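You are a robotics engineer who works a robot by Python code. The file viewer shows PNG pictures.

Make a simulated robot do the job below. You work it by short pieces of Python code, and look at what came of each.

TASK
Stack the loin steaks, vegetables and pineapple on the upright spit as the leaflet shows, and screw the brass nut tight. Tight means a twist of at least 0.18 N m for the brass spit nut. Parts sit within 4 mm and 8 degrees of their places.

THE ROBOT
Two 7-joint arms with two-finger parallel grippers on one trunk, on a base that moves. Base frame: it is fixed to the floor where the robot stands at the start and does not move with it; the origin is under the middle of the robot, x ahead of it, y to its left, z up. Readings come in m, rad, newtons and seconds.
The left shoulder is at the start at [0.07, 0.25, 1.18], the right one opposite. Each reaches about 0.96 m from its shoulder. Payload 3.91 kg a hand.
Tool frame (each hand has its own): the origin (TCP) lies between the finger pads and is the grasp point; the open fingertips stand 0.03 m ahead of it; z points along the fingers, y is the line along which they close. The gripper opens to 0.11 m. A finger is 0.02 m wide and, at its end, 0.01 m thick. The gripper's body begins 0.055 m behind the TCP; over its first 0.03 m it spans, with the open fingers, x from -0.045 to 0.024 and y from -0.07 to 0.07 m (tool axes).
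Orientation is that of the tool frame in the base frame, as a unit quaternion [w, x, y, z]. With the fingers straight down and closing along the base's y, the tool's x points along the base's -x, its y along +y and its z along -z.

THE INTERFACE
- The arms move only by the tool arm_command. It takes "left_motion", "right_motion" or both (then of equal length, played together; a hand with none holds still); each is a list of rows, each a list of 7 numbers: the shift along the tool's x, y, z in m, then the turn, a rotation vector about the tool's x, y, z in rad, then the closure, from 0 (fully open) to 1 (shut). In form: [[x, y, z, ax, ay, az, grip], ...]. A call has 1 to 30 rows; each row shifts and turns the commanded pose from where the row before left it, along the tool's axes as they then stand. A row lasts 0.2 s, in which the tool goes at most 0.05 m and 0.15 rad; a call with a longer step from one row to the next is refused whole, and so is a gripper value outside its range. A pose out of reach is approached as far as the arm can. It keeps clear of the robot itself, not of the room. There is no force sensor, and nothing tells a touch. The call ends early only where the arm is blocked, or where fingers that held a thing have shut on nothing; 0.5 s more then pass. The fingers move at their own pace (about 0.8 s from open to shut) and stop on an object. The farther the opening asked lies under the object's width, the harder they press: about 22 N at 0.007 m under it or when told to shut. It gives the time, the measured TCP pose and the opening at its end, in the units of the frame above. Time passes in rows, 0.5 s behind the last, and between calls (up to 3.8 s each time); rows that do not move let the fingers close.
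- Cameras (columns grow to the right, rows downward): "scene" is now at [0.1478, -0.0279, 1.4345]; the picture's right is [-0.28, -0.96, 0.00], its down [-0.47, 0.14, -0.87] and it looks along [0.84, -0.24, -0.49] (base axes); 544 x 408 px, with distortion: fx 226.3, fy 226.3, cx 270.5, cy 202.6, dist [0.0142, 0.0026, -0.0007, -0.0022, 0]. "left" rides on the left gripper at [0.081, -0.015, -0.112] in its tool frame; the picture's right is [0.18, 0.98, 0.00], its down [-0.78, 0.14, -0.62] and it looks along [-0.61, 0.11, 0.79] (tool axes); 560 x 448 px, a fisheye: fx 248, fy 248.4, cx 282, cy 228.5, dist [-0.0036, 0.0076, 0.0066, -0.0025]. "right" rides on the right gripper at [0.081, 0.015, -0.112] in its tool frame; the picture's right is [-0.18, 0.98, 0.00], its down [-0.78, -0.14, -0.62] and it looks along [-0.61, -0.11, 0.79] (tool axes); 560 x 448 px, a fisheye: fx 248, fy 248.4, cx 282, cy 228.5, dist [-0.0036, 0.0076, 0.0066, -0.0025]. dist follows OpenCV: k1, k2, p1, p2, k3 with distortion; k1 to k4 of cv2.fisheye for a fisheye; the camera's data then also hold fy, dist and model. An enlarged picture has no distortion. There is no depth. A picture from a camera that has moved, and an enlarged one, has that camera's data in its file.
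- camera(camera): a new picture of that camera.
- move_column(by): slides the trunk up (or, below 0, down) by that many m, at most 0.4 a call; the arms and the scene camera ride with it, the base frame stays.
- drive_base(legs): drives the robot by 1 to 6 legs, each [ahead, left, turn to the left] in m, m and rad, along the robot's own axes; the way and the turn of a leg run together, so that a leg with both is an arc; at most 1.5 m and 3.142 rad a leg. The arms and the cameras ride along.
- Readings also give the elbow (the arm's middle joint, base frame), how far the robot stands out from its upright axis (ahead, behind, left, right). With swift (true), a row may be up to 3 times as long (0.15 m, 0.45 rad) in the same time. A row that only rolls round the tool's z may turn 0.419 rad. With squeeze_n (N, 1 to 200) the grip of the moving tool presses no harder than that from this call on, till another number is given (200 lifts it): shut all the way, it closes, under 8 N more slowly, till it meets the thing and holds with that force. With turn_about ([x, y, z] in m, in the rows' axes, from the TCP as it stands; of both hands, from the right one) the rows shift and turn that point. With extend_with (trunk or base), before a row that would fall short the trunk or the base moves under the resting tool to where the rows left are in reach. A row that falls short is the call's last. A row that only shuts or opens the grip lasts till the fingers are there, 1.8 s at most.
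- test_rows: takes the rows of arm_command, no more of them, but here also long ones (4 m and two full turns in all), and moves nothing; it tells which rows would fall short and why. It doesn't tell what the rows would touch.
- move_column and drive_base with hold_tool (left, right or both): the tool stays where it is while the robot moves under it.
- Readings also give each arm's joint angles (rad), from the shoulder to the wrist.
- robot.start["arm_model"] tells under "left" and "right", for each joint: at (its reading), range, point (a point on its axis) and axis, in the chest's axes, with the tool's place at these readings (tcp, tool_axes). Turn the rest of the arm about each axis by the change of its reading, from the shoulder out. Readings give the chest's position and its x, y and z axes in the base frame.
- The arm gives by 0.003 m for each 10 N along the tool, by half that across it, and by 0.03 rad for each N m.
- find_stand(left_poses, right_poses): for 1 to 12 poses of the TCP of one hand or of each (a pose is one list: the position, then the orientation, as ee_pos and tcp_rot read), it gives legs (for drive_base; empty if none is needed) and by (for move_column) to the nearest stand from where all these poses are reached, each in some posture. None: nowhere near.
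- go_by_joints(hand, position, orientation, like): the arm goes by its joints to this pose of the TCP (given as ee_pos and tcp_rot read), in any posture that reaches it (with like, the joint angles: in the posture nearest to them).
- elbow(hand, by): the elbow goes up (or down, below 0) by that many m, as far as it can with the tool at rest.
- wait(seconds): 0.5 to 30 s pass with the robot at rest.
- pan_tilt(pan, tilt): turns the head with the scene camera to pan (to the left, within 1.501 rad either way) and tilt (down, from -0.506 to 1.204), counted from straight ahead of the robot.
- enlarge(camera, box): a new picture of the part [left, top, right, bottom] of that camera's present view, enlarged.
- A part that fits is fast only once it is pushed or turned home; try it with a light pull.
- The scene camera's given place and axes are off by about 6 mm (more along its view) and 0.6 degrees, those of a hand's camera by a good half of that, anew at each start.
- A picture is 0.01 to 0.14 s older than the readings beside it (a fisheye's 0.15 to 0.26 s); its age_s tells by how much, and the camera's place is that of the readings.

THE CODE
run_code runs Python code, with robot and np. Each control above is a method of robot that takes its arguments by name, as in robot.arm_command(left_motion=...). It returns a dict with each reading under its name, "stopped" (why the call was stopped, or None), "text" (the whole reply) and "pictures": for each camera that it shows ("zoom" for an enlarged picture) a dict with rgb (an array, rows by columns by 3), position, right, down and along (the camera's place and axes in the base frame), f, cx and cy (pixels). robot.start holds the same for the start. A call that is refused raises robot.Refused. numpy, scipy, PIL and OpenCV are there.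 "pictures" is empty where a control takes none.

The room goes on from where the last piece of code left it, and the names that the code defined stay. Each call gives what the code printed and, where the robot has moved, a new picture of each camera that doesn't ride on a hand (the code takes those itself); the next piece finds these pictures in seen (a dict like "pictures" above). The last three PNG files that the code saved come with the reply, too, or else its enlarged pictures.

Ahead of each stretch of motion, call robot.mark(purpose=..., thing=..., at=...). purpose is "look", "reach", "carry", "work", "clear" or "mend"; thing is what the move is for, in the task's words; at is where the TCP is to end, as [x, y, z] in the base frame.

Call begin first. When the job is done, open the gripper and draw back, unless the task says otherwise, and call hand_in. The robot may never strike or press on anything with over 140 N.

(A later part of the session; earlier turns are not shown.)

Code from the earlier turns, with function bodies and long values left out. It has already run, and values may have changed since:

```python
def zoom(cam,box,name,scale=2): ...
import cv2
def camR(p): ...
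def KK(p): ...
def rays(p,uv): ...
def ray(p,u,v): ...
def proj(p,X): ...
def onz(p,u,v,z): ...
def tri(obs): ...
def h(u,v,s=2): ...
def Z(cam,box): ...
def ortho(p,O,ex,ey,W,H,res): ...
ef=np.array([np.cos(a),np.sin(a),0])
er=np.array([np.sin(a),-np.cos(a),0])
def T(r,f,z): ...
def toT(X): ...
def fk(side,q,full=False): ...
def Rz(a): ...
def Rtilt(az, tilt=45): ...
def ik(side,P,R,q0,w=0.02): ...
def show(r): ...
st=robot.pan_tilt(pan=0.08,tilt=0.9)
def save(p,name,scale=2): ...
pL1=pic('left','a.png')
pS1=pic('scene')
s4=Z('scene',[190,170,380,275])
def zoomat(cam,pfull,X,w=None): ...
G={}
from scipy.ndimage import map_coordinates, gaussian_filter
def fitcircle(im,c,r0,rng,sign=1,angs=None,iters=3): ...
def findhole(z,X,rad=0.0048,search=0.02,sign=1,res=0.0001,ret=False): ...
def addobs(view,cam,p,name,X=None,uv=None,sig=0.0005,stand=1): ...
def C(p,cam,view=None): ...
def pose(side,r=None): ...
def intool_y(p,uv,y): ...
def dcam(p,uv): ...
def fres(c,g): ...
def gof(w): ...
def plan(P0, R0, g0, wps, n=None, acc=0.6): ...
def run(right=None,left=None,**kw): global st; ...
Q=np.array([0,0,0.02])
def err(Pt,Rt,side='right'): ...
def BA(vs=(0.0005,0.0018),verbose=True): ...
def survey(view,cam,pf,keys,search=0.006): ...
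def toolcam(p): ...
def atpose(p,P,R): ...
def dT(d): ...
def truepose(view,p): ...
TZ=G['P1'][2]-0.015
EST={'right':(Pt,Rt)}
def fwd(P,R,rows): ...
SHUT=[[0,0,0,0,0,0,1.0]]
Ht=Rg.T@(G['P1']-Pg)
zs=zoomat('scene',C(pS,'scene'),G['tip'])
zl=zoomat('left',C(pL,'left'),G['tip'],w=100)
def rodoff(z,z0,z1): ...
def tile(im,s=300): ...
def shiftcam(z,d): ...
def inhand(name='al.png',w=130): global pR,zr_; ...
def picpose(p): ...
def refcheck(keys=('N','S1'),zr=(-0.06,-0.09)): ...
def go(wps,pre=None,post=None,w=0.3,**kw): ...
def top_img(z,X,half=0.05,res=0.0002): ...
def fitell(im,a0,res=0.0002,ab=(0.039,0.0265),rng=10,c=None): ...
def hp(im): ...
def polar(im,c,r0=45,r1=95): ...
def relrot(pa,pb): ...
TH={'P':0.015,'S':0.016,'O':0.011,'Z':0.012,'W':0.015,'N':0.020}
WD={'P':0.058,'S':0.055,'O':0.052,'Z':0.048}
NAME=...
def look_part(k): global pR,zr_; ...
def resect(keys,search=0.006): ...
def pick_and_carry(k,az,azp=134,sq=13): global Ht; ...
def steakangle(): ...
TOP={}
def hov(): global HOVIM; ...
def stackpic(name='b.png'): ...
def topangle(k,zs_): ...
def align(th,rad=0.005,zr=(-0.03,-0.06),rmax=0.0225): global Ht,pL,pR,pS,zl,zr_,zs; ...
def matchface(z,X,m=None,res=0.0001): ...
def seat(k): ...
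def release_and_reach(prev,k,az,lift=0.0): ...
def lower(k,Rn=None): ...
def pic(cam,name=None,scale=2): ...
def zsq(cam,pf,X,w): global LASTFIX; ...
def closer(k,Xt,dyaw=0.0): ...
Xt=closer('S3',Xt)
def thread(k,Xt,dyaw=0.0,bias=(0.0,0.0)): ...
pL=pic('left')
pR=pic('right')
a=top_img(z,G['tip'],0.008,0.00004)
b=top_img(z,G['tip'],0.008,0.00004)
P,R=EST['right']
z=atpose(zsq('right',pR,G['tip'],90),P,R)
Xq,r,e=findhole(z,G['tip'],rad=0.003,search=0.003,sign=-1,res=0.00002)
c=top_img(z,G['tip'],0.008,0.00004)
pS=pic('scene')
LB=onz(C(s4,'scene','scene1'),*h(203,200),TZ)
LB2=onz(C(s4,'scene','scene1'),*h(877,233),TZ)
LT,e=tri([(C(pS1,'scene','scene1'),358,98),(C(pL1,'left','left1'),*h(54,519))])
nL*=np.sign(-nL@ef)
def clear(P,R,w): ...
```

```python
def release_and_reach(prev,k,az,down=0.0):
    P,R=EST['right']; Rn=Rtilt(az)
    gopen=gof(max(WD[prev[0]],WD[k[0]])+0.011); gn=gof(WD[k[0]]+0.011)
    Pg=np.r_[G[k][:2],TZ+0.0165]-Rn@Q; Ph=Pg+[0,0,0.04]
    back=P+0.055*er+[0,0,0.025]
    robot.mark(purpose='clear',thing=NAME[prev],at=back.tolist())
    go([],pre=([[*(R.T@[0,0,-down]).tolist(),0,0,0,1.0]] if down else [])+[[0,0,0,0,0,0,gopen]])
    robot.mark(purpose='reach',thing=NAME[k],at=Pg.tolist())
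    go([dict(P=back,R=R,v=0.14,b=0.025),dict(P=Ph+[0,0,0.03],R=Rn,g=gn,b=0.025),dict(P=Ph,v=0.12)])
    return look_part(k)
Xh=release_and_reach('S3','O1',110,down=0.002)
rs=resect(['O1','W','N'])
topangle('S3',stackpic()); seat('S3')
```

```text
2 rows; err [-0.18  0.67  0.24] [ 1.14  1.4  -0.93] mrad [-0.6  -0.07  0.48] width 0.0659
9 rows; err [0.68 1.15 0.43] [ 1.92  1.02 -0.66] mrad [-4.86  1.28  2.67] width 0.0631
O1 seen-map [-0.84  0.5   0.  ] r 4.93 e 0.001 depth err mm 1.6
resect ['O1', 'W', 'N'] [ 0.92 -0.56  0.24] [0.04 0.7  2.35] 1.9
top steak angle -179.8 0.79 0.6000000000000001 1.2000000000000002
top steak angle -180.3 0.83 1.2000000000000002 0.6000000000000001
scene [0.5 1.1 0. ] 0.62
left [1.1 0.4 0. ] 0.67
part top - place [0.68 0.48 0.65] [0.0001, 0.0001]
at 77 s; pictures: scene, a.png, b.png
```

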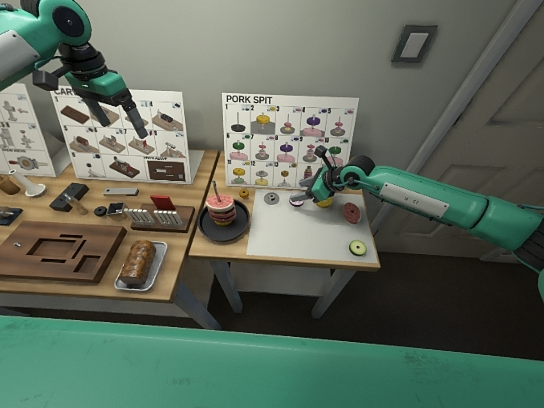

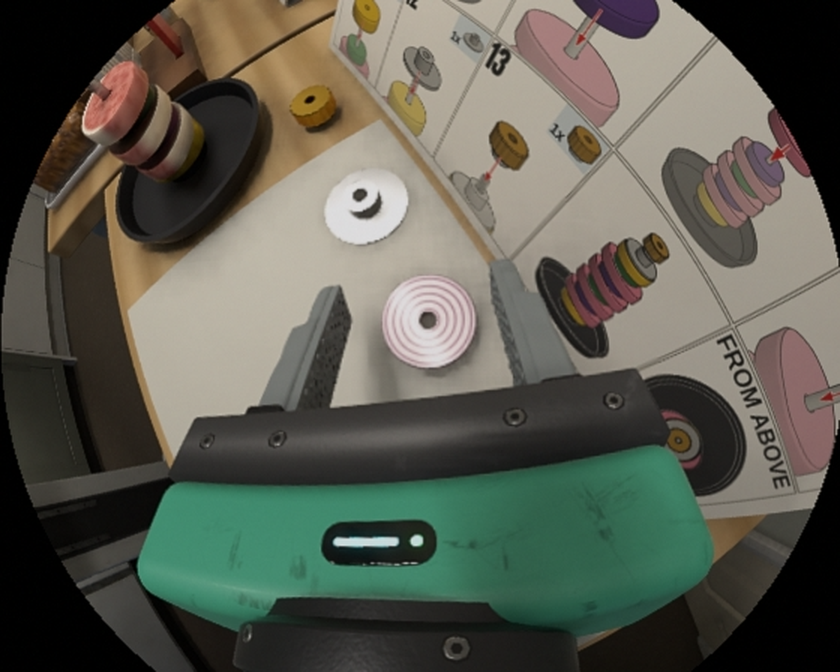

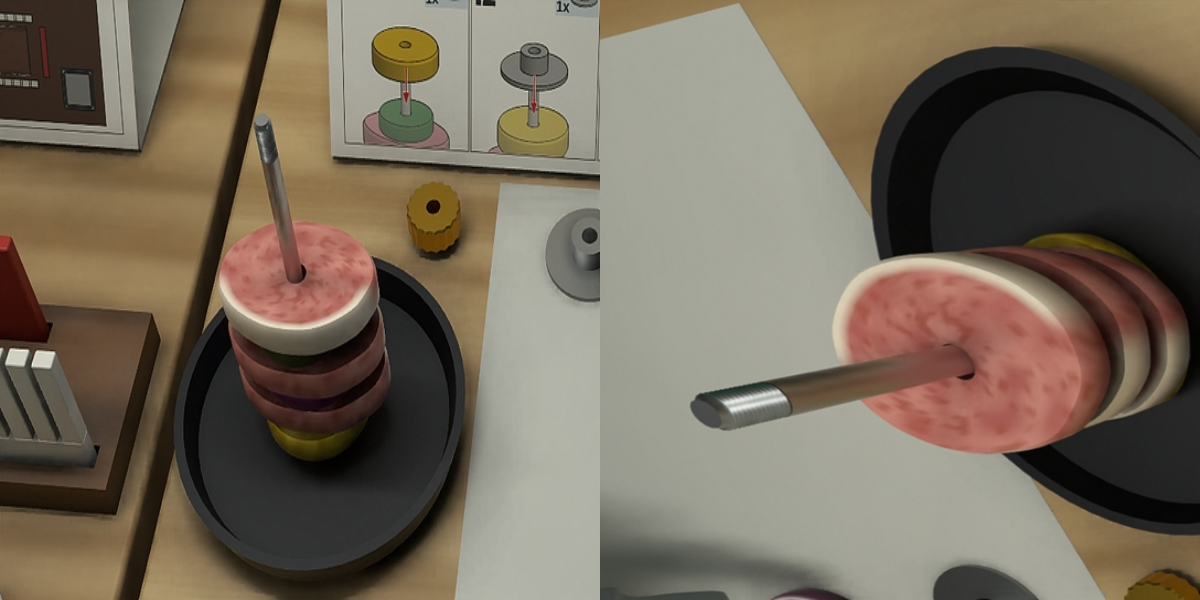

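```python
EST['right']=rs
Xt=pick_and_carry('O1',110)
```

```text
5 rows; err [-1.43  0.55  0.33] [-1.17  1.05  0.66] mrad [ 1.02 -0.7  -3.24] width 0.0494
Ht [-0.0041  0.      0.0238]
11 rows; err [-2.08  2.78  1.19] [-2.76  3.95 -0.42] mrad [-2.48 -4.1  -2.84] width 0.049
right cam hole-exp [-0.   -0.32  0.  ] [4.95 4.76]
scene rod 0.5 match [-1.  -1.1  0. ] 0.92 holefit [-3.32 -0.14  0.  ] 4.19 0.198
left rod -0.2 match [-0.1 -0.8  0. ] 0.95 holefit [-0.09 -0.83  0.  ] 4.81 0.075
hole-tip [-3.46  2.2  21.66] [0.0003, 0.0003] expected [-2.34  3.04 21.33]
at 82 s; pictures: scene, al.png
```

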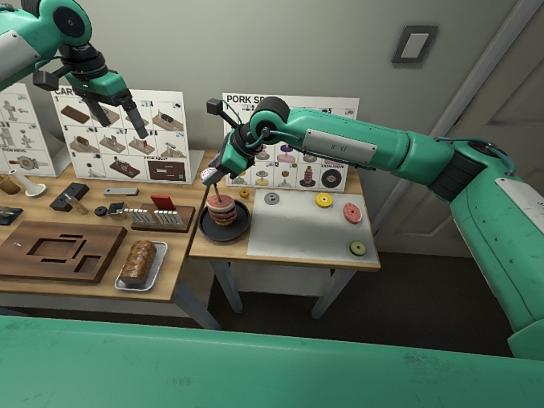

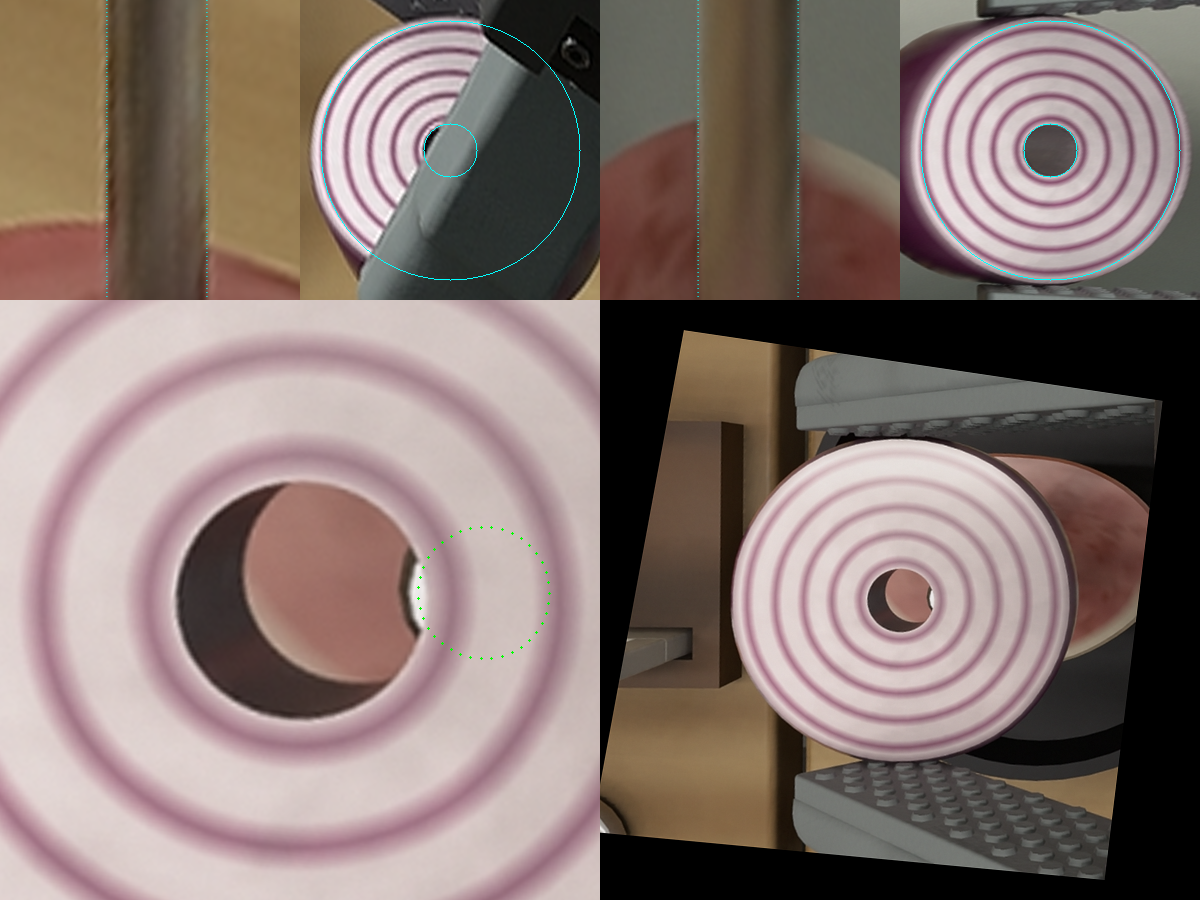

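```python
def closer(k,Xt,dyaw=0.0,gain=0.82,zr=(-0.03,-0.055),**kw):
    Xt=Xt.copy(); Xt[:2]=G['tip'][:2]+gain*(Xt-G['tip'])[:2]
    P,R=EST['right']; EST['right']=(Xt-R@Ht,R); Rn=Rz(np.radians(dyaw))@R
    go([dict(P=G['tip']+[0,0,TH[k[0]]+0.004]-Rn@Ht,R=Rn,v=0.03)],w=0)
    return align(TH[k[0]],zr=zr,**kw)
Xt=closer('O1',Xt)
```

```text
2 rows; err [ 1.93  0.47 -0.76] [ 1.35 -0.4  -2.02] mrad [ 0.6  -0.52  0.14] width 0.049
right cam hole-exp [-2.19 -0.93  0.  ] [4.95 4.38]
scene rod 0.3 match [0.3 0.4 0. ] 0.87 holefit [0.31 1.53 0.  ] 4.53 0.168
left rod -0.2 match [1.3 0.6 0. ] 0.9 holefit [3.63 1.59 0.  ] 4.84 0.074
hole-tip [-2.4   0.65 16.16] [0.0012, 0.0012] expected [-2.19 -0.93 15.  ]
at 83 s; pictures: scene, al.png
```

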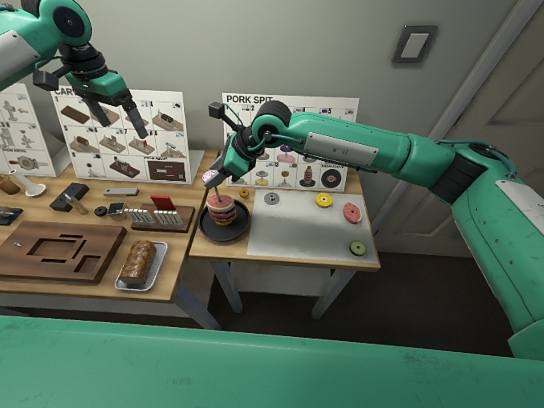

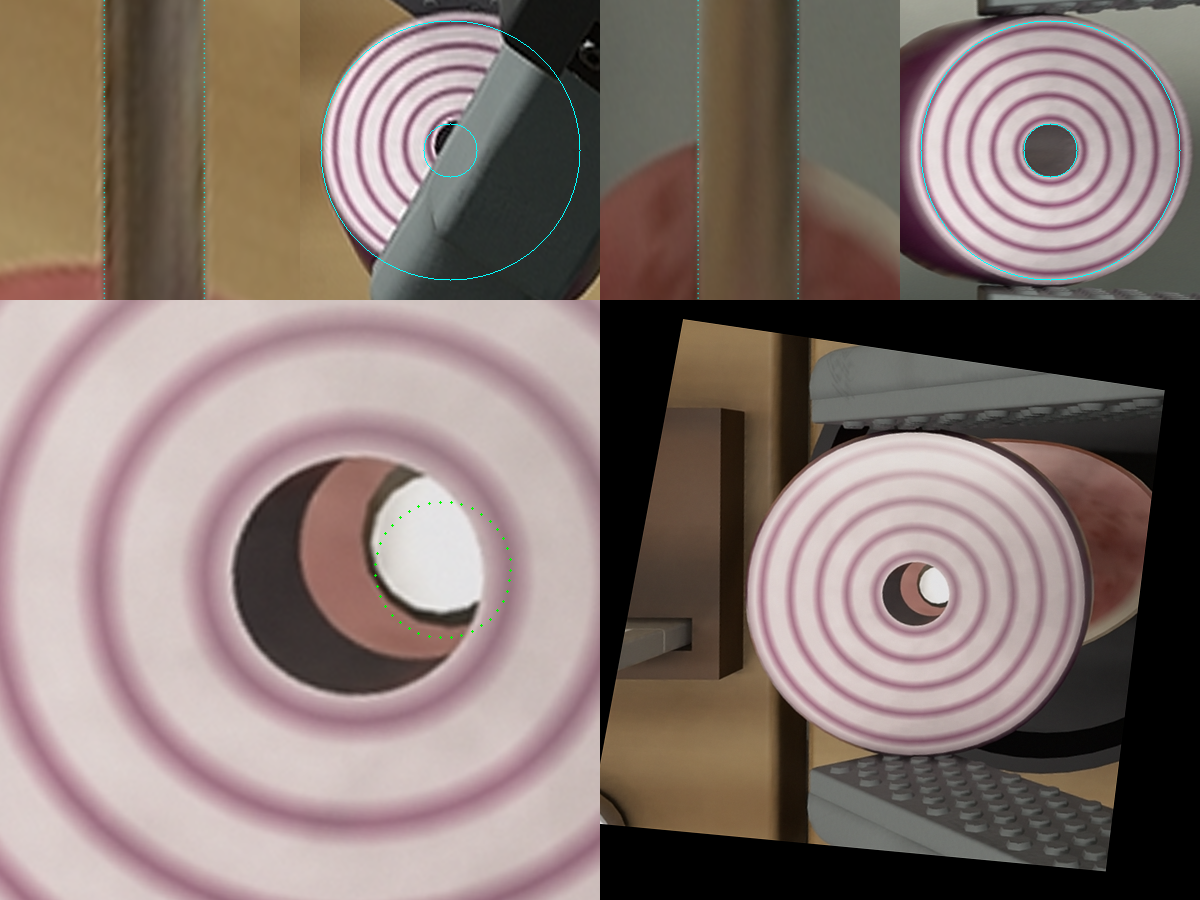

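```python
P,R=EST['right']; Ht=Ht+R.T@(0.00225*er+0.00095*ef)
def align(th,rad=0.005,zr=(-0.03,-0.06),rmax=0.0225,refit=True):
    global pR,pL,pS,zs,zl,zr_,Ht
    pR=pic('right'); pL=pic('left'); pS=pic('scene')
    P,R=EST['right']; X=P+R@Ht
    zr_=atpose(zsq('right',pR,X,110),P,R)
    if refit:
        # edge-strength search: indifferent to what shows through the hole
        im=top_img(zr_,X,0.009,0.00005); g=gaussian_filter(im.astype(np.float32),(1.5,1.5,0))
        E=np.sqrt(np.sqrt((np.gradient(g,axis=0)**2+np.gradient(g,axis=1)**2).sum(2)))
        kk=np.zeros((231,231),np.float32); cv2.ellipse(kk,((115,115),(2*rad*0.995/0.00005,2*rad*0.955/0.00005),0),1,3)
        cc=cv2.matchTemplate(E,kk,cv2.TM_CCORR); v,u=np.unravel_index(cc.argmax(),cc.shape); Xh=X+(u+115-180)*0.00005*er-(v+115-180)*0.00005*ef
        f=fitell(top_img(zr_,Xh,0.008,0.00004),0,res=0.00004,ab=(rad,rad*0.96),rng=6); Xh=Xh+(f[0]*er+f[1]*ef)*1e-3
        print('right cam hole-exp',dT(Xh-X),np.round(f[2:4],2)); X=Xh; Ht=R.T@(X-P)
    res=0.0001; A_=top_img(zr_,X,0.025,res); yy,xx=np.mgrid[:500,:500]; x=(xx-250)*res; y=-(yy-250)*res
    def feat(im): g=im.astype(np.float32).sum(2); g=np.log(g+60); return (gaussian_filter(g,3)-gaussian_filter(g,12)).astype(np.float32)
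    tiles=[];obs=[];A=[];b=[]
    for cam,pf,w in (('scene',pS,70),('left',pL,66)):
        z=zsq(cam,pf,G['tip']+[0,0,-0.008],w); o,lat,im=rodoff(z,*zr)
        Xn,rn,en=findhole(zsq(cam,pf,G['N'],w),G['N'],rad=0.0044,search=0.003); on=(Xn-G['N'])@lat*0.72
        print(cam,'rod',round(o*1e3,2),'by nut',round(on*1e3,2),round(en*1e3,3))
        if not USEROD: o=on if en<1.2e-4 else (0.0003 if cam=='scene' else 0)
        z=shiftcam(z,-o*lat)
        m=(np.hypot(x,y)<rmax)&(np.hypot(x,y)>rad+0.001)
        if cam=='scene': m&=(x<-0.0095+0.5*y)
        B_=top_img(z,X,0.030,res); cc=cv2.matchTemplate(feat(B_),feat(A_),cv2.TM_CCOEFF_NORMED,mask=m.astype(np.float32))
        v,u=np.unravel_index(np.nanargmax(cc),cc.shape); Xc=X+(u-50)*res*er-(v-50)*res*ef
        X2,r,e=findhole(z,X,rad=rad,search=0.005)
        print(cam,'match',dT(Xc-X),round(float(cc[v,u]),2),'holefit',dT(X2-X),round(r*1e3,2),round(e*1e3,3))
        if cam=='left' and e<1.2e-4: Xc=X2
        im2=top_img(z,Xc,0.027,0.00018); 
        for rr in (rad,0.0235): cv2.circle(im2,(150,150),int(rr/0.00018),(0,255,255),1)
        obs.append((z,*proj(z,Xc)[0])); tiles+=[tile(im),tile(im2)]; A.append(lat[:2]); b.append((Xc-G['tip'])@lat)
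        if cam=='scene': zs=z
        else: zl=z
    Xt,e=tri(obs); Xt[:2]=G['tip'][:2]+np.linalg.solve(A,b)
    print('hole-tip',dT(Xt-G['tip']),e,'expected',dT(X-G['tip']))
    im=top_img(zr_,X,0.012,0.00004); t=np.linspace(0,6.283,40); tp=G['tip']+(X-Xt); o=zr_['position']
    ring=tp+0.003*(np.outer(np.cos(t),er)+np.outer(np.sin(t),ef)); ring=o+(ring-o)*(X[2]-o[2])/(tp[2]-o[2])-X
    for q in ring: cv2.circle(im,(int(300+q@er/0.00004),int(300-q@ef/0.00004)),1,(0,255,0),-1)
    save(np.vstack([np.hstack(tiles),np.hstack([tile(im,600),tile(top_img(zr_,X,.045,.00015),600)])]),'al.png',1)
    hov(); return Xt
USEROD=True
Xt=align(0.011,zr=(-0.03,-0.055),refit=False)
if np.linalg.norm((Xt-G['tip'])[:2])<0.0012: thread('O1',Xt,bias=(-0.0001,-0.0002))
```

```text
scene rod 0.3 by nut 0.23 0.051
scene match [0.2 0.3 0. ] 0.91 holefit [-1.84  0.49  0.  ] 4.63 0.143
left rod -0.2 by nut -0.0 0.05
left match [1.4 0.6 0. ] 0.95 holefit [1.39 0.64 0.  ] 4.84 0.074
hole-tip [ 0.11  0.66 15.44] [0.0004, 0.0004] expected [ 0.06  0.02 15.  ]
3 rows; err [-0.49  0.24 -1.36] [ 0.12  0.62 -2.2 ] mrad [-0.5  -1.75 -0.36] width 0.049
hole-tip [ 0.96 -0.37  0.  ] 3.08 0.011 dz 0.25 -> [ 1.02 -0.34  0.  ] left f -0.9
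6 rows; err [ 0.29  0.32 -0.47] [ 0.29 -0.32 -1.6 ] mrad [ 3.83 -0.22 -2.61] width 0.0487
scene [0. 1. 0.] 0.97
left [ 1.7 -0.4  0. ] 0.77
part top - place [ 0.5  -0.33  1.56] [0.0001, 0.0001]
at 85 s; pictures: scene, tip.png, al.png
```

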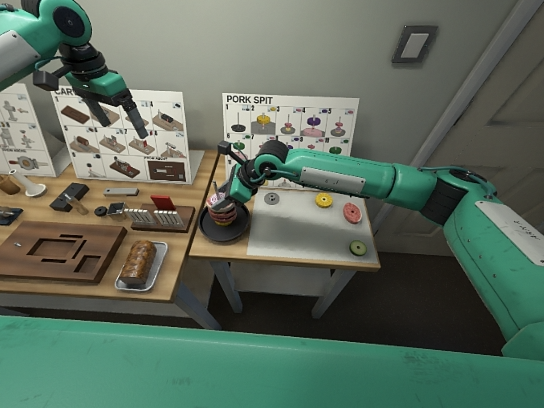

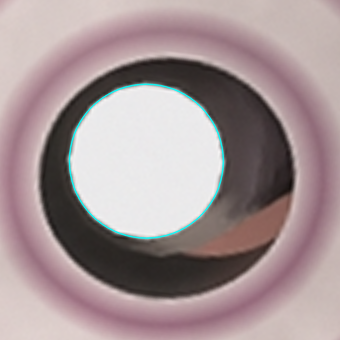

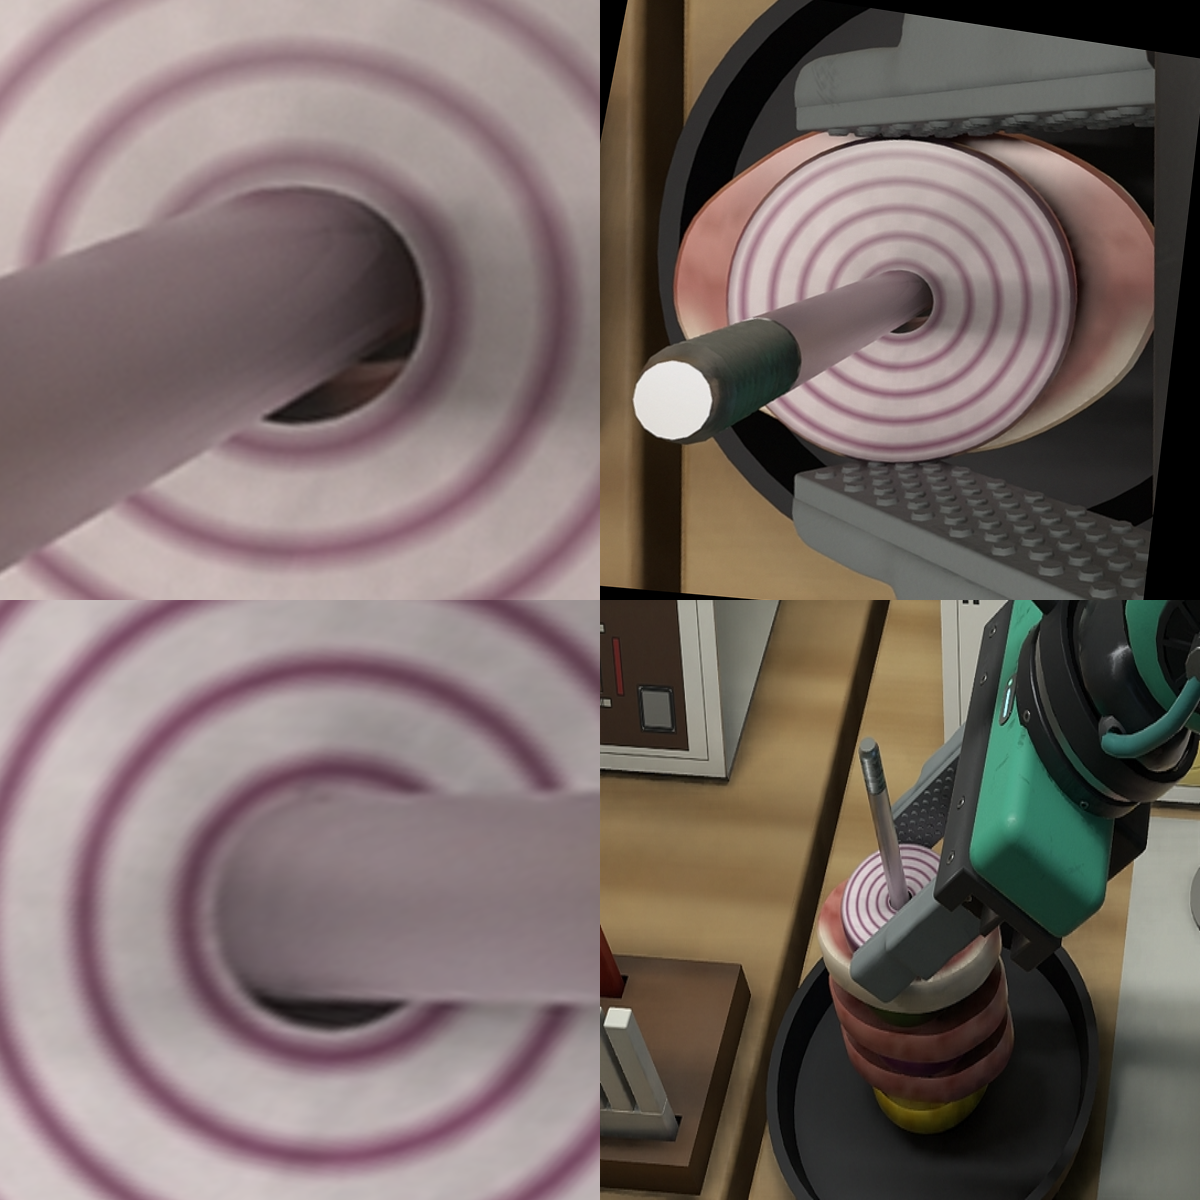

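```python
P,R=EST['right']; Rn=Rtilt(53.7); Pg=np.r_[G['S4'][:2],TZ+0.0165]-Rn@Q
rows=plan(P,R,0.4,[dict(P=P+0.055*er+[0,0,0.025],R=R,v=0.14,b=0.025),dict(P=Pg+[0,0,0.07],R=Rn,b=0.025),dict(P=Pg,v=0.12)])
r=robot.test_rows(right_motion=rows); print(len(rows),r['text'])
```

```text
17 every row is in reach
at 85 s; pictures: scene
```

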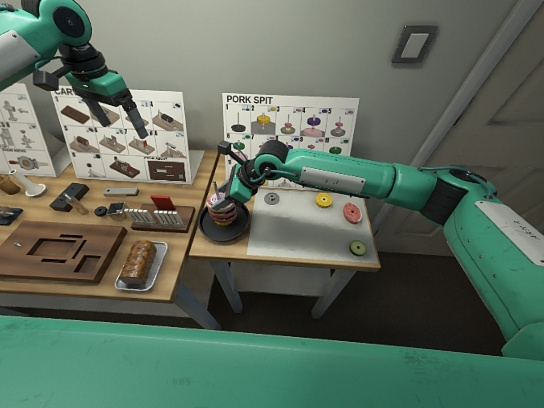

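```python
Xh=release_and_reach('O1','S4',53.7)
rs=resect(['S4','P2','W'])
_=stackpic(); show(st)
```

```text
1 rows; err [ 0.86 -1.65 -1.87] [-0.14 -0.39 -2.22] mrad [ 2.27 -1.31 -0.89] width 0.0655
15 rows; err [ 0.1  -0.63 -2.57] [ 1.04  0.95 -3.94] mrad [-0.16  0.06  1.85] width 0.0655
S4 seen-map [-1.97  1.    0.  ] r 4.998 e 0.0 depth err mm -1.1
angle -80.8 0.96
resect ['S4', 'P2', 'W'] [ 1.6  -0.69 -1.45] [-0.49 -2.    2.66] 4.2
stopped None
clock 89.6
left_ee_pos [0.6485, 0.1832, 1.1606]
left_tcp_rot [-0.002, -0.208, 0.978, -0.002]
left_grip_width 0.1099
left_joint angles [1.587, 1.047, -1.346, 1.635, 1.595, -1.808, 0.255]
right_ee_pos [1.0622, -0.2989, 0.9246]
right_tcp_rot [-0.174, 0.824, 0.418, 0.341]
right_grip_width 0.0655
right_joint angles [0.813, 0.99, -1.258, 2.114, -2.78, 1.049, 1.117]
right_elbow [1.0611, -0.774, 1.0996]
robot x, y, heading [0.4862, -0.5215, 0.752]
chest position [0.4915, -0.5188, 1.2577]
at 90 s; pictures: scene, a.png, b.png
```

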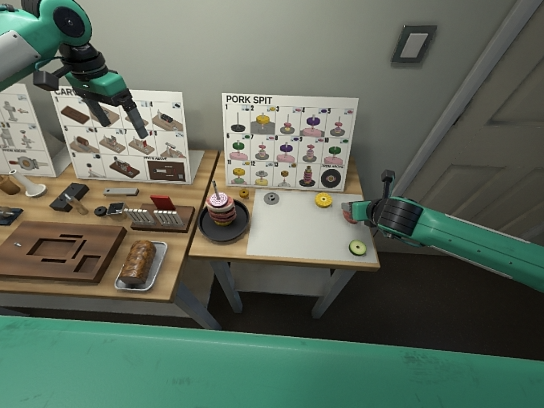

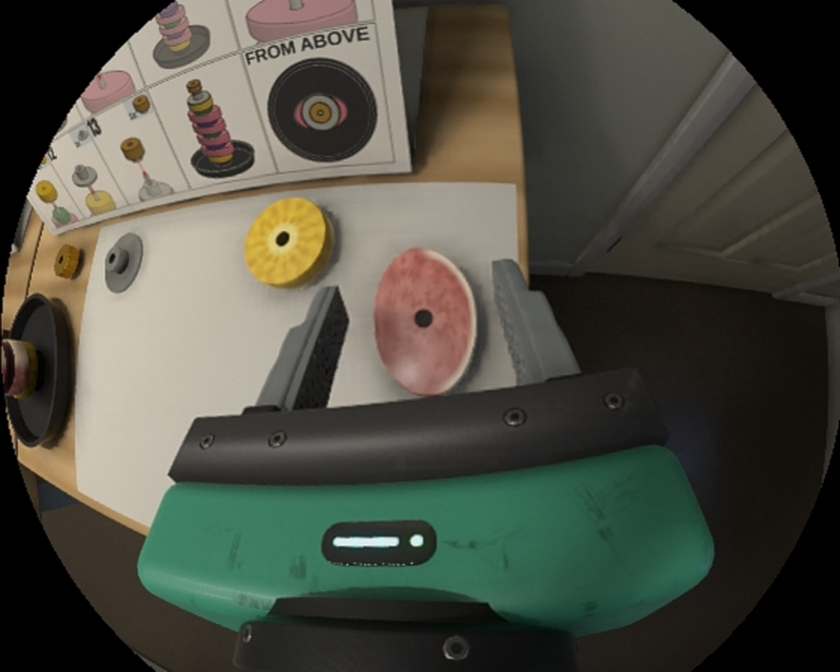

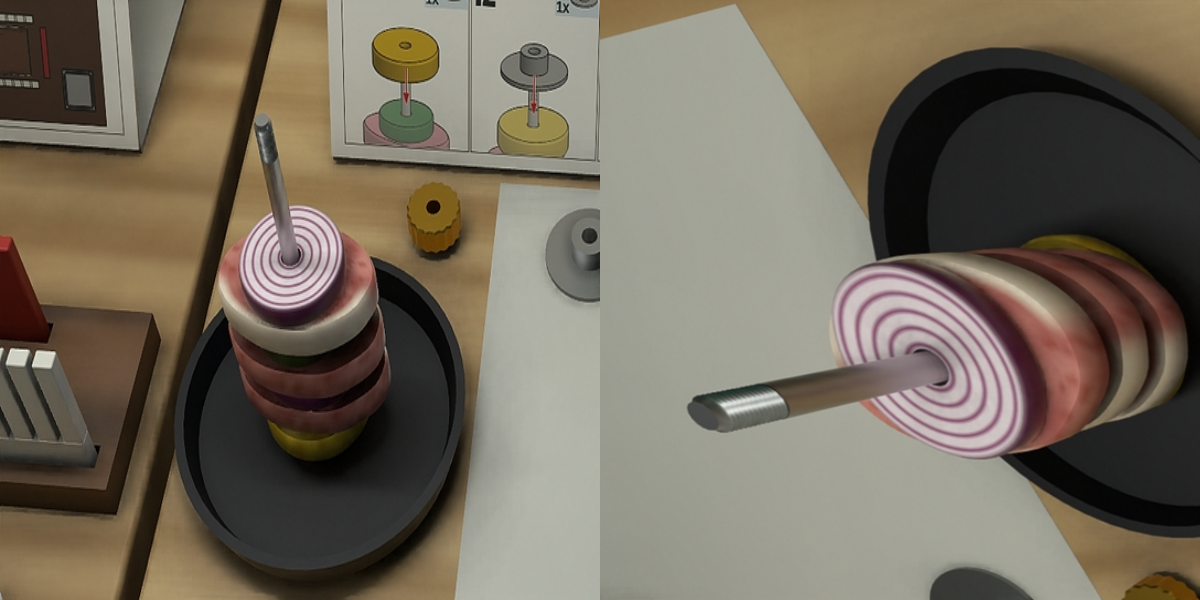

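```python
save(Z('right',[110,10,270,130]),'leaf.png',2)
EST['right']=rs
def pick_and_carry(k,az,azp=134,sq=13,zr=(-0.03,-0.06)):
    global Ht
    Rn=Rtilt(az); Rp=Rtilt(azp); Pg=np.r_[G[k][:2],TZ+0.0165]-Rn@Q
    P,R=EST['right']
    robot.mark(purpose='reach',thing=NAME[k],at=Pg.tolist())
    if not go([dict(P=Pg+[0,0,0.02],R=Rn,v=0.1,b=0.005),dict(P=Pg,v=0.06)],post=SHUT,squeeze_n=sq,w=0.15): return
    if abs(st['right_grip_width']-WD[k[0]]+0.003)>0.004: print('odd width'); return
    Pg,Rg=EST['right']; Ht=Rg.T@(G[k]-Pg); Ht[1]=0; print('Ht',Ht)
    Rp=Rz(np.radians(azp-az))@Rg
    tgt=G['tip']+[0,0,TH[k[0]]+0.010]-Rp@Ht+0.0015*er
    robot.mark(purpose='carry',thing=NAME[k],at=tgt.tolist())
    dirn=Pg-tgt; dirn[2]=0; dirn/=np.linalg.norm(dirn)
    if not go([dict(P=Pg+[0,0,0.05],R=Rg,v=0.13,b=0.025),dict(P=tgt+0.075*dirn+[0,0,0.010],R=Rp,b=0.04),dict(P=tgt+0.012*dirn+[0,0,0.003],v=0.13,b=0),dict(P=tgt,v=0.04)]): return
    return align(TH[k[0]],zr=zr)
Xt=pick_and_carry('S4',53.5,zr=(-0.038,-0.062)); steakangle()
```

```text
4 rows; err [-1.71  1.04  1.23] [-0.61  0.47 -0.04] mrad [3.06 2.   0.41] width 0.0514
Ht [-0.0005  0.      0.0203]
18 rows; err [0.33 0.99 2.41] [-1.95  0.52  0.62] mrad [ 2.52  2.86 -4.38] width 0.0509
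right cam hole-exp [-0.23 -0.57  0.  ] [4.98 4.73]
scene rod 0.3 by nut 0.19 0.05
scene match [-1.7  2.2  0. ] 0.88 holefit [-1.83  2.26  0.  ] 4.75 0.058
left rod -0.1 by nut 0.0 0.052
left match [1.  0.5 0. ] 0.88 holefit [0.81 0.49 0.  ] 4.83 0.076
hole-tip [ 0.05  0.17 28.02] [0.0001, 0.0001] expected [ 1.01 -0.32 26.47]
steak angle 0.1999999999999993 0.88 left cam 0.1999999999999993 0.9
at 96 s; pictures: scene, leaf.png, al.png
```

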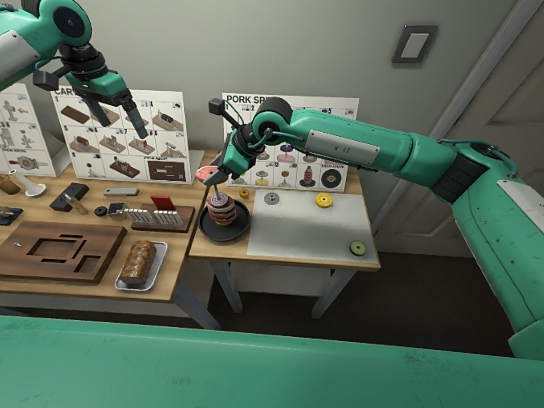

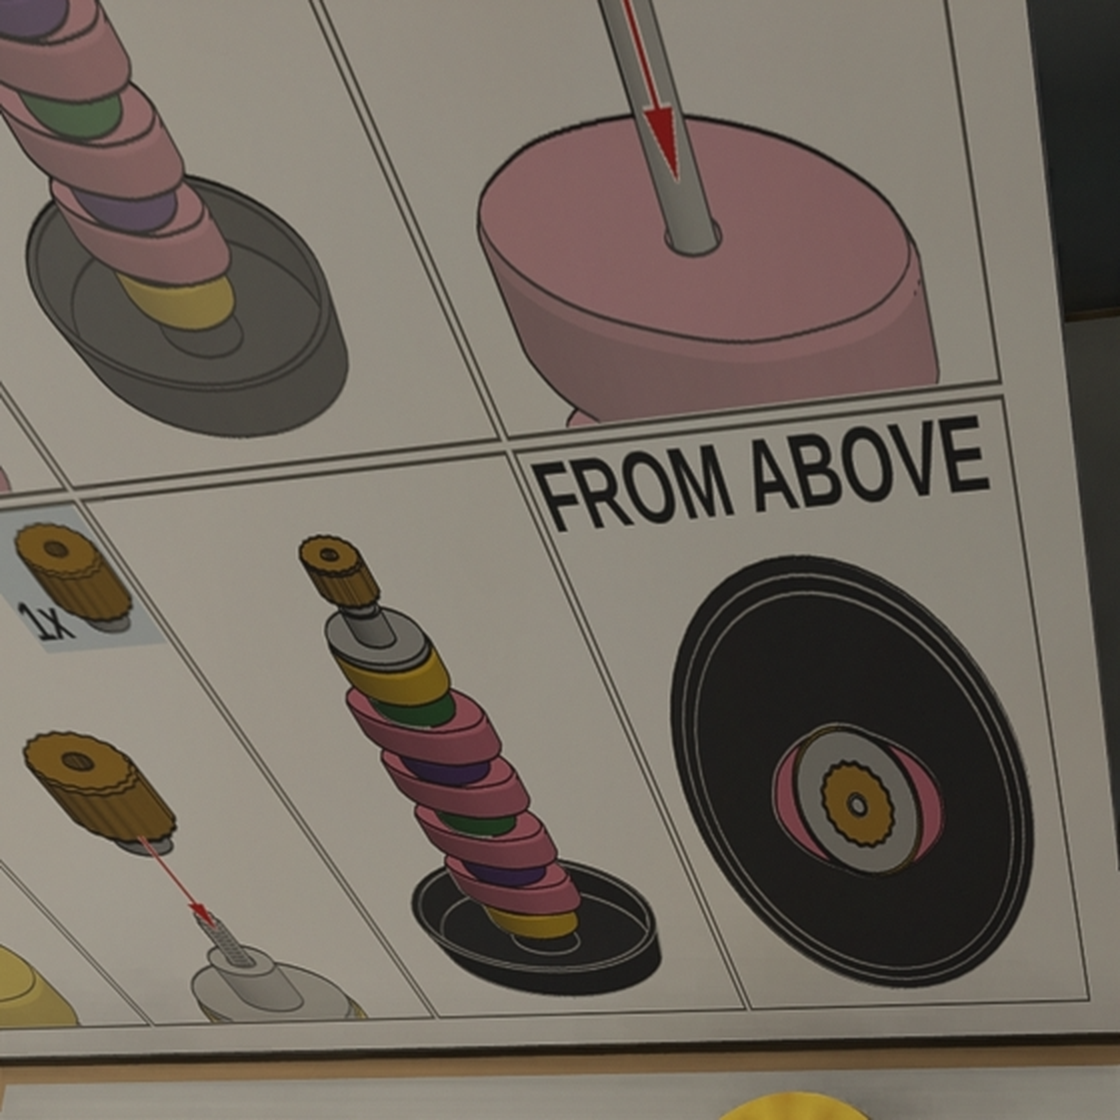

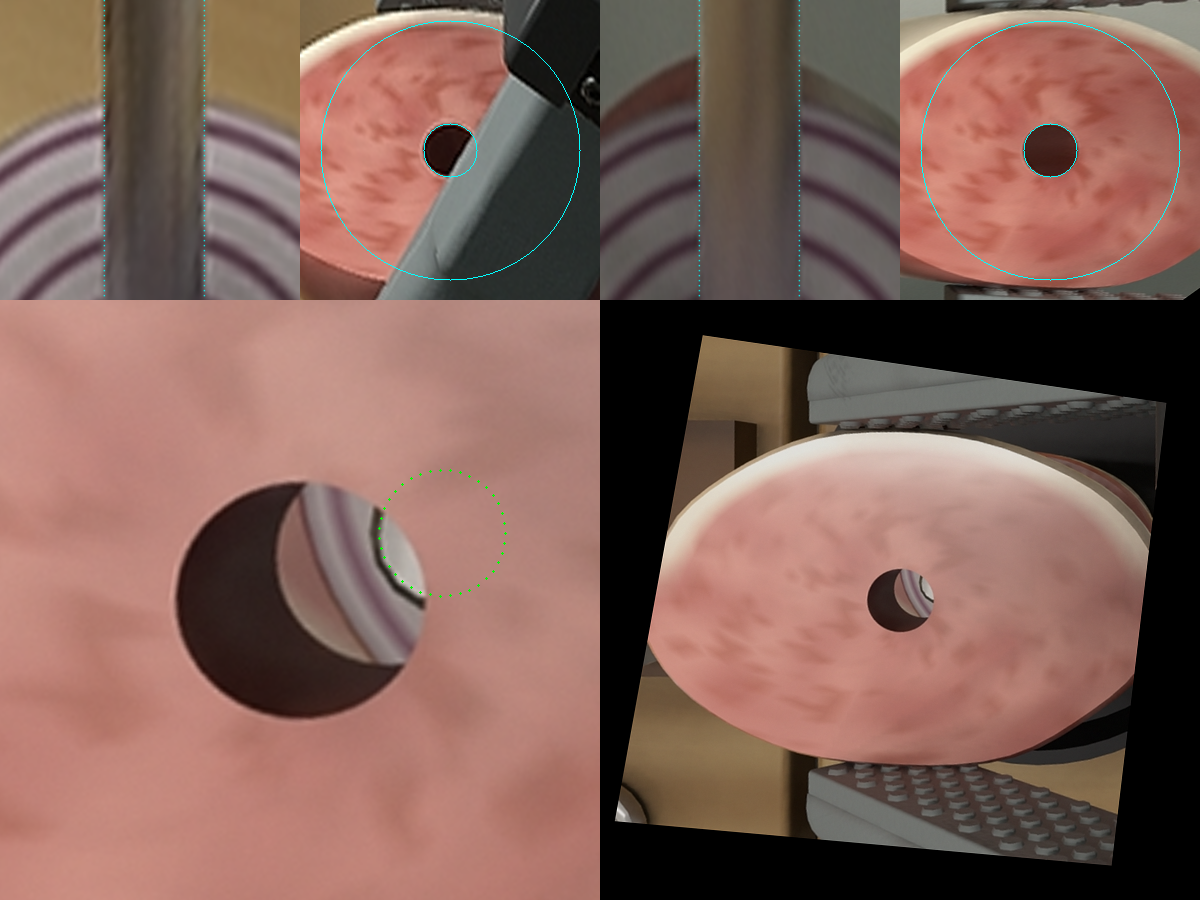

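```python
thread('S4',Xt,bias=(0.0003,0))
```

```text
4 rows; err [-1.33  1.04  0.52] [-1.12  0.7  -0.68] mrad [ 1.18  1.27 -2.18] width 0.0509
hole-tip [-1.21  0.43  0.  ] 3.01 0.019 dz 1.43 -> [-0.86  0.6   0.  ] left f 0.56
6 rows; err [-1.16 -0.66  0.42] [-0.8  -0.9  -0.22] mrad [-0.05  3.35 -0.83] width 0.0509
scene [-1.   0.3  0. ] 0.96
left [ 0.8 -0.7  0. ] 0.81
part top - place [-0.48 -0.76  1.4 ] [0.0001, 0.0001]
at 98 s; pictures: scene, tip.png, al.png
```

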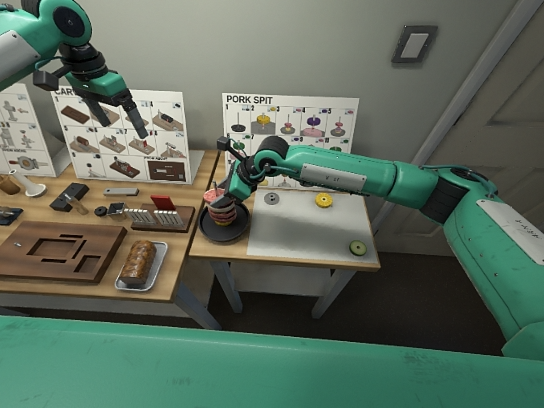

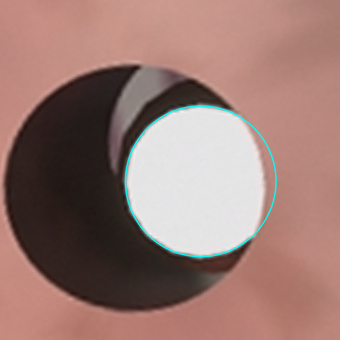

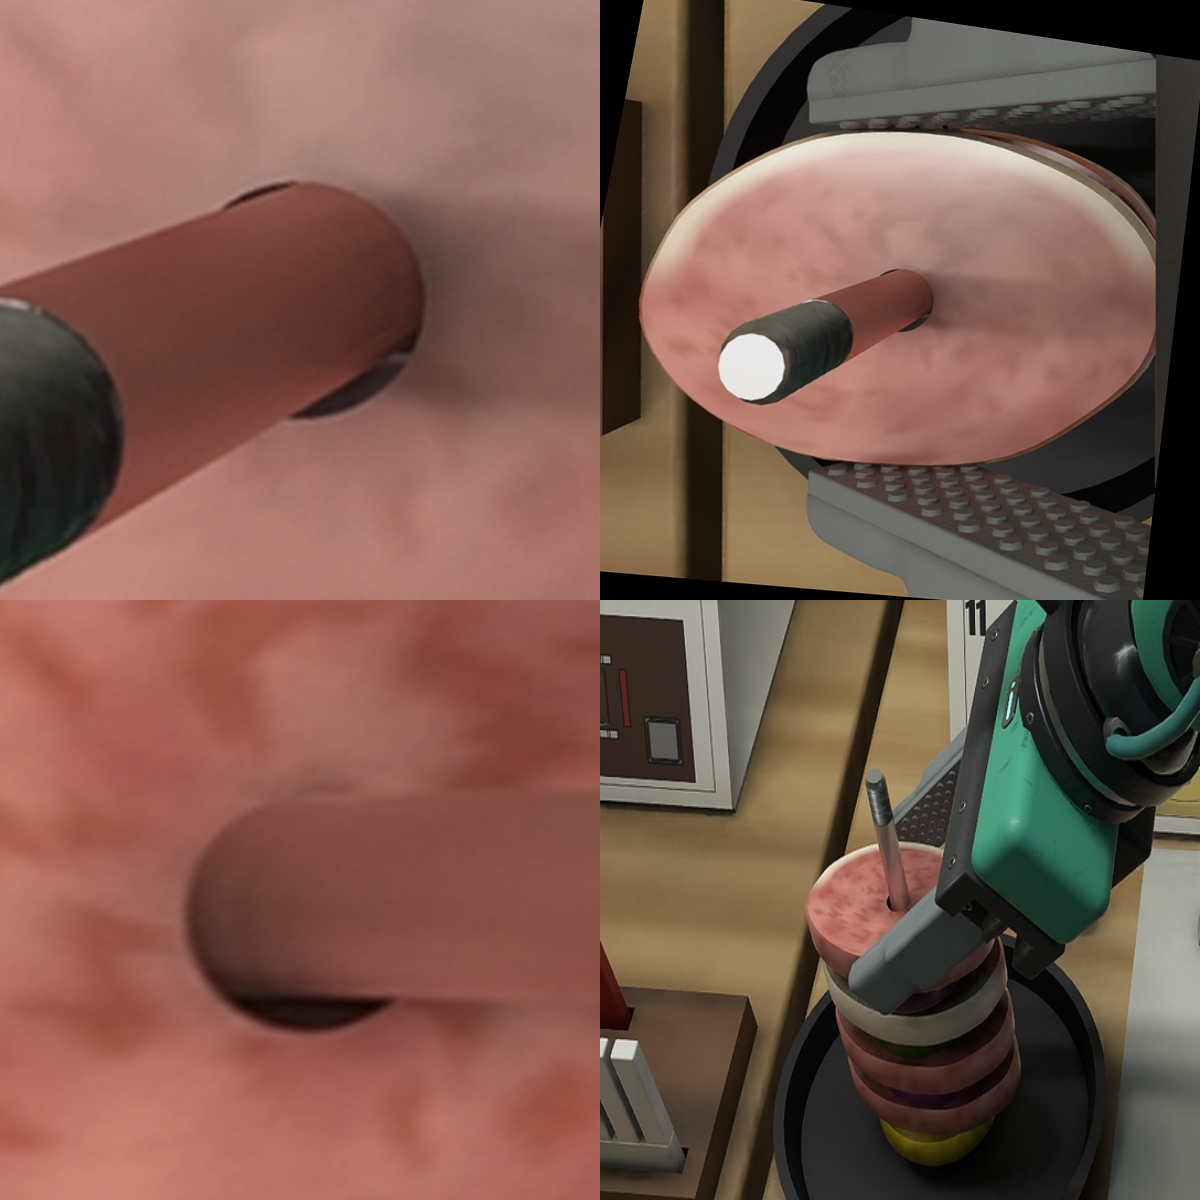

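```python
Xh=release_and_reach('S4','Z2',134)
rs=resect(['Z2','P2','W'])
topangle('S4',stackpic())
```

```text
1 rows; err [-0.09  0.57 -1.79] [-0.33 -0.34 -2.1 ] mrad [-0.8   3.34 -1.71] width 0.066
13 rows; err [ 1.55 -0.21 -0.57] [ 1.44  1.15 -4.13] mrad [4.5  5.92 1.94] width 0.0598
Z2 seen-map [-3.   -0.33  0.  ] r 5.034 e 0.001 depth err mm -2.4
resect ['Z2', 'P2', 'W'] [ 2.49 -0.04 -2.01] [0.38 0.35 1.51] 9.3
top steak angle 0.7 0.72 -0.6000000000000001 0.6000000000000001
top steak angle 0.2 0.85 -0.6000000000000001 0.0
at 103 s; pictures: scene, a.png, b.png
```

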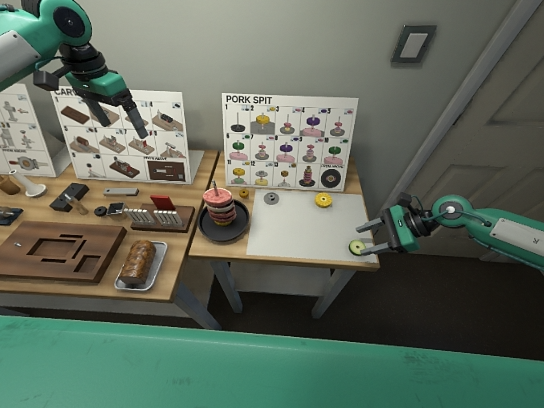

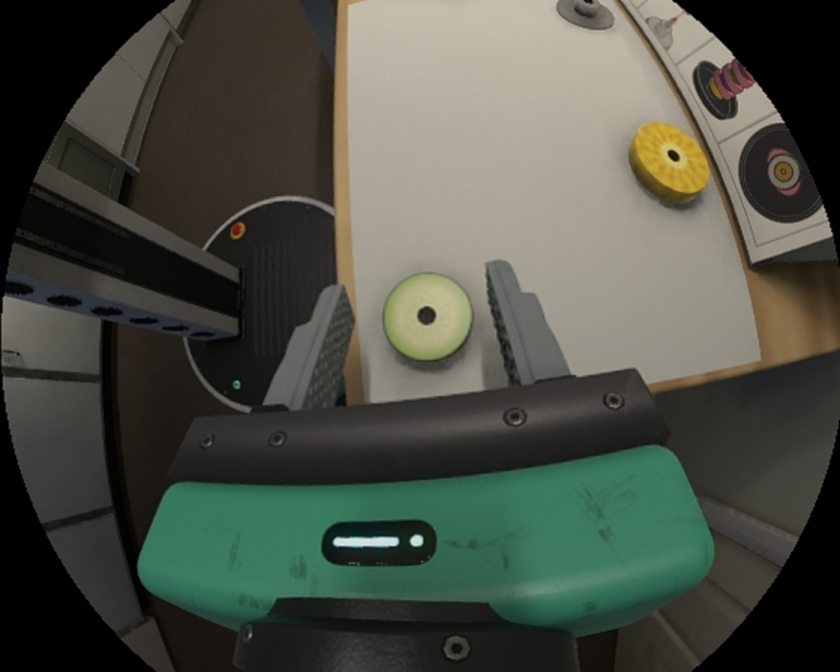

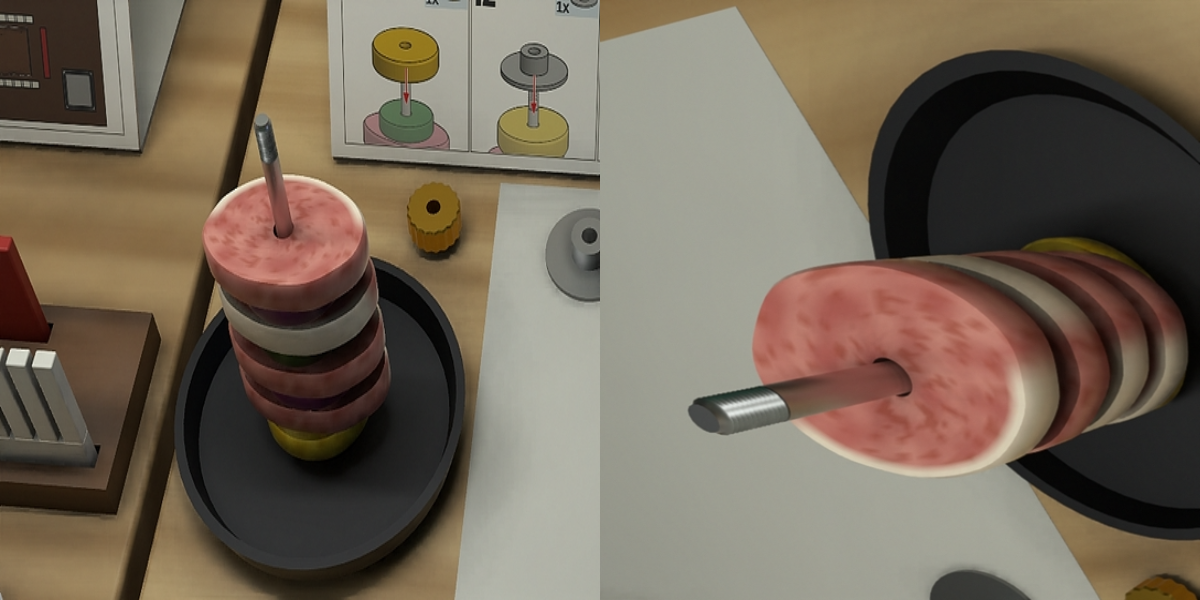

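```python
EST['right']=(rs[0]-0.0006*er+[0,0,0.0005],rs[1])
Xt=pick_and_carry('Z2',134,zr=(-0.024,-0.048))
```

```text
4 rows; err [-0.58  0.46  1.33] [-0.95  1.32  1.51] mrad [-1.17  3.8   1.25] width 0.0457
Ht [-0.0034  0.      0.0232]
15 rows; err [-3.26  2.35  1.33] [-2.97  2.16  0.36] mrad [-1.24  2.18  2.  ] width 0.0451
right cam hole-exp [ 0.5  -0.33  0.  ] [5.   4.74]
scene rod 0.1 by nut 0.15 0.048
scene match [-1.   0.7  0. ] 0.84 holefit [ 6.12 -1.93  0.  ] 5.13 0.204
left rod -0.1 by nut 0.0 0.05
left match [-2.5  0.3  0. ] 0.33 holefit [-2.36  0.73  0.  ] 4.8 0.075
hole-tip [ 0.03  1.06 21.65] [0.0003, 0.0003] expected [ 1.05  0.33 22.26]
at 109 s; pictures: scene, al.png
```

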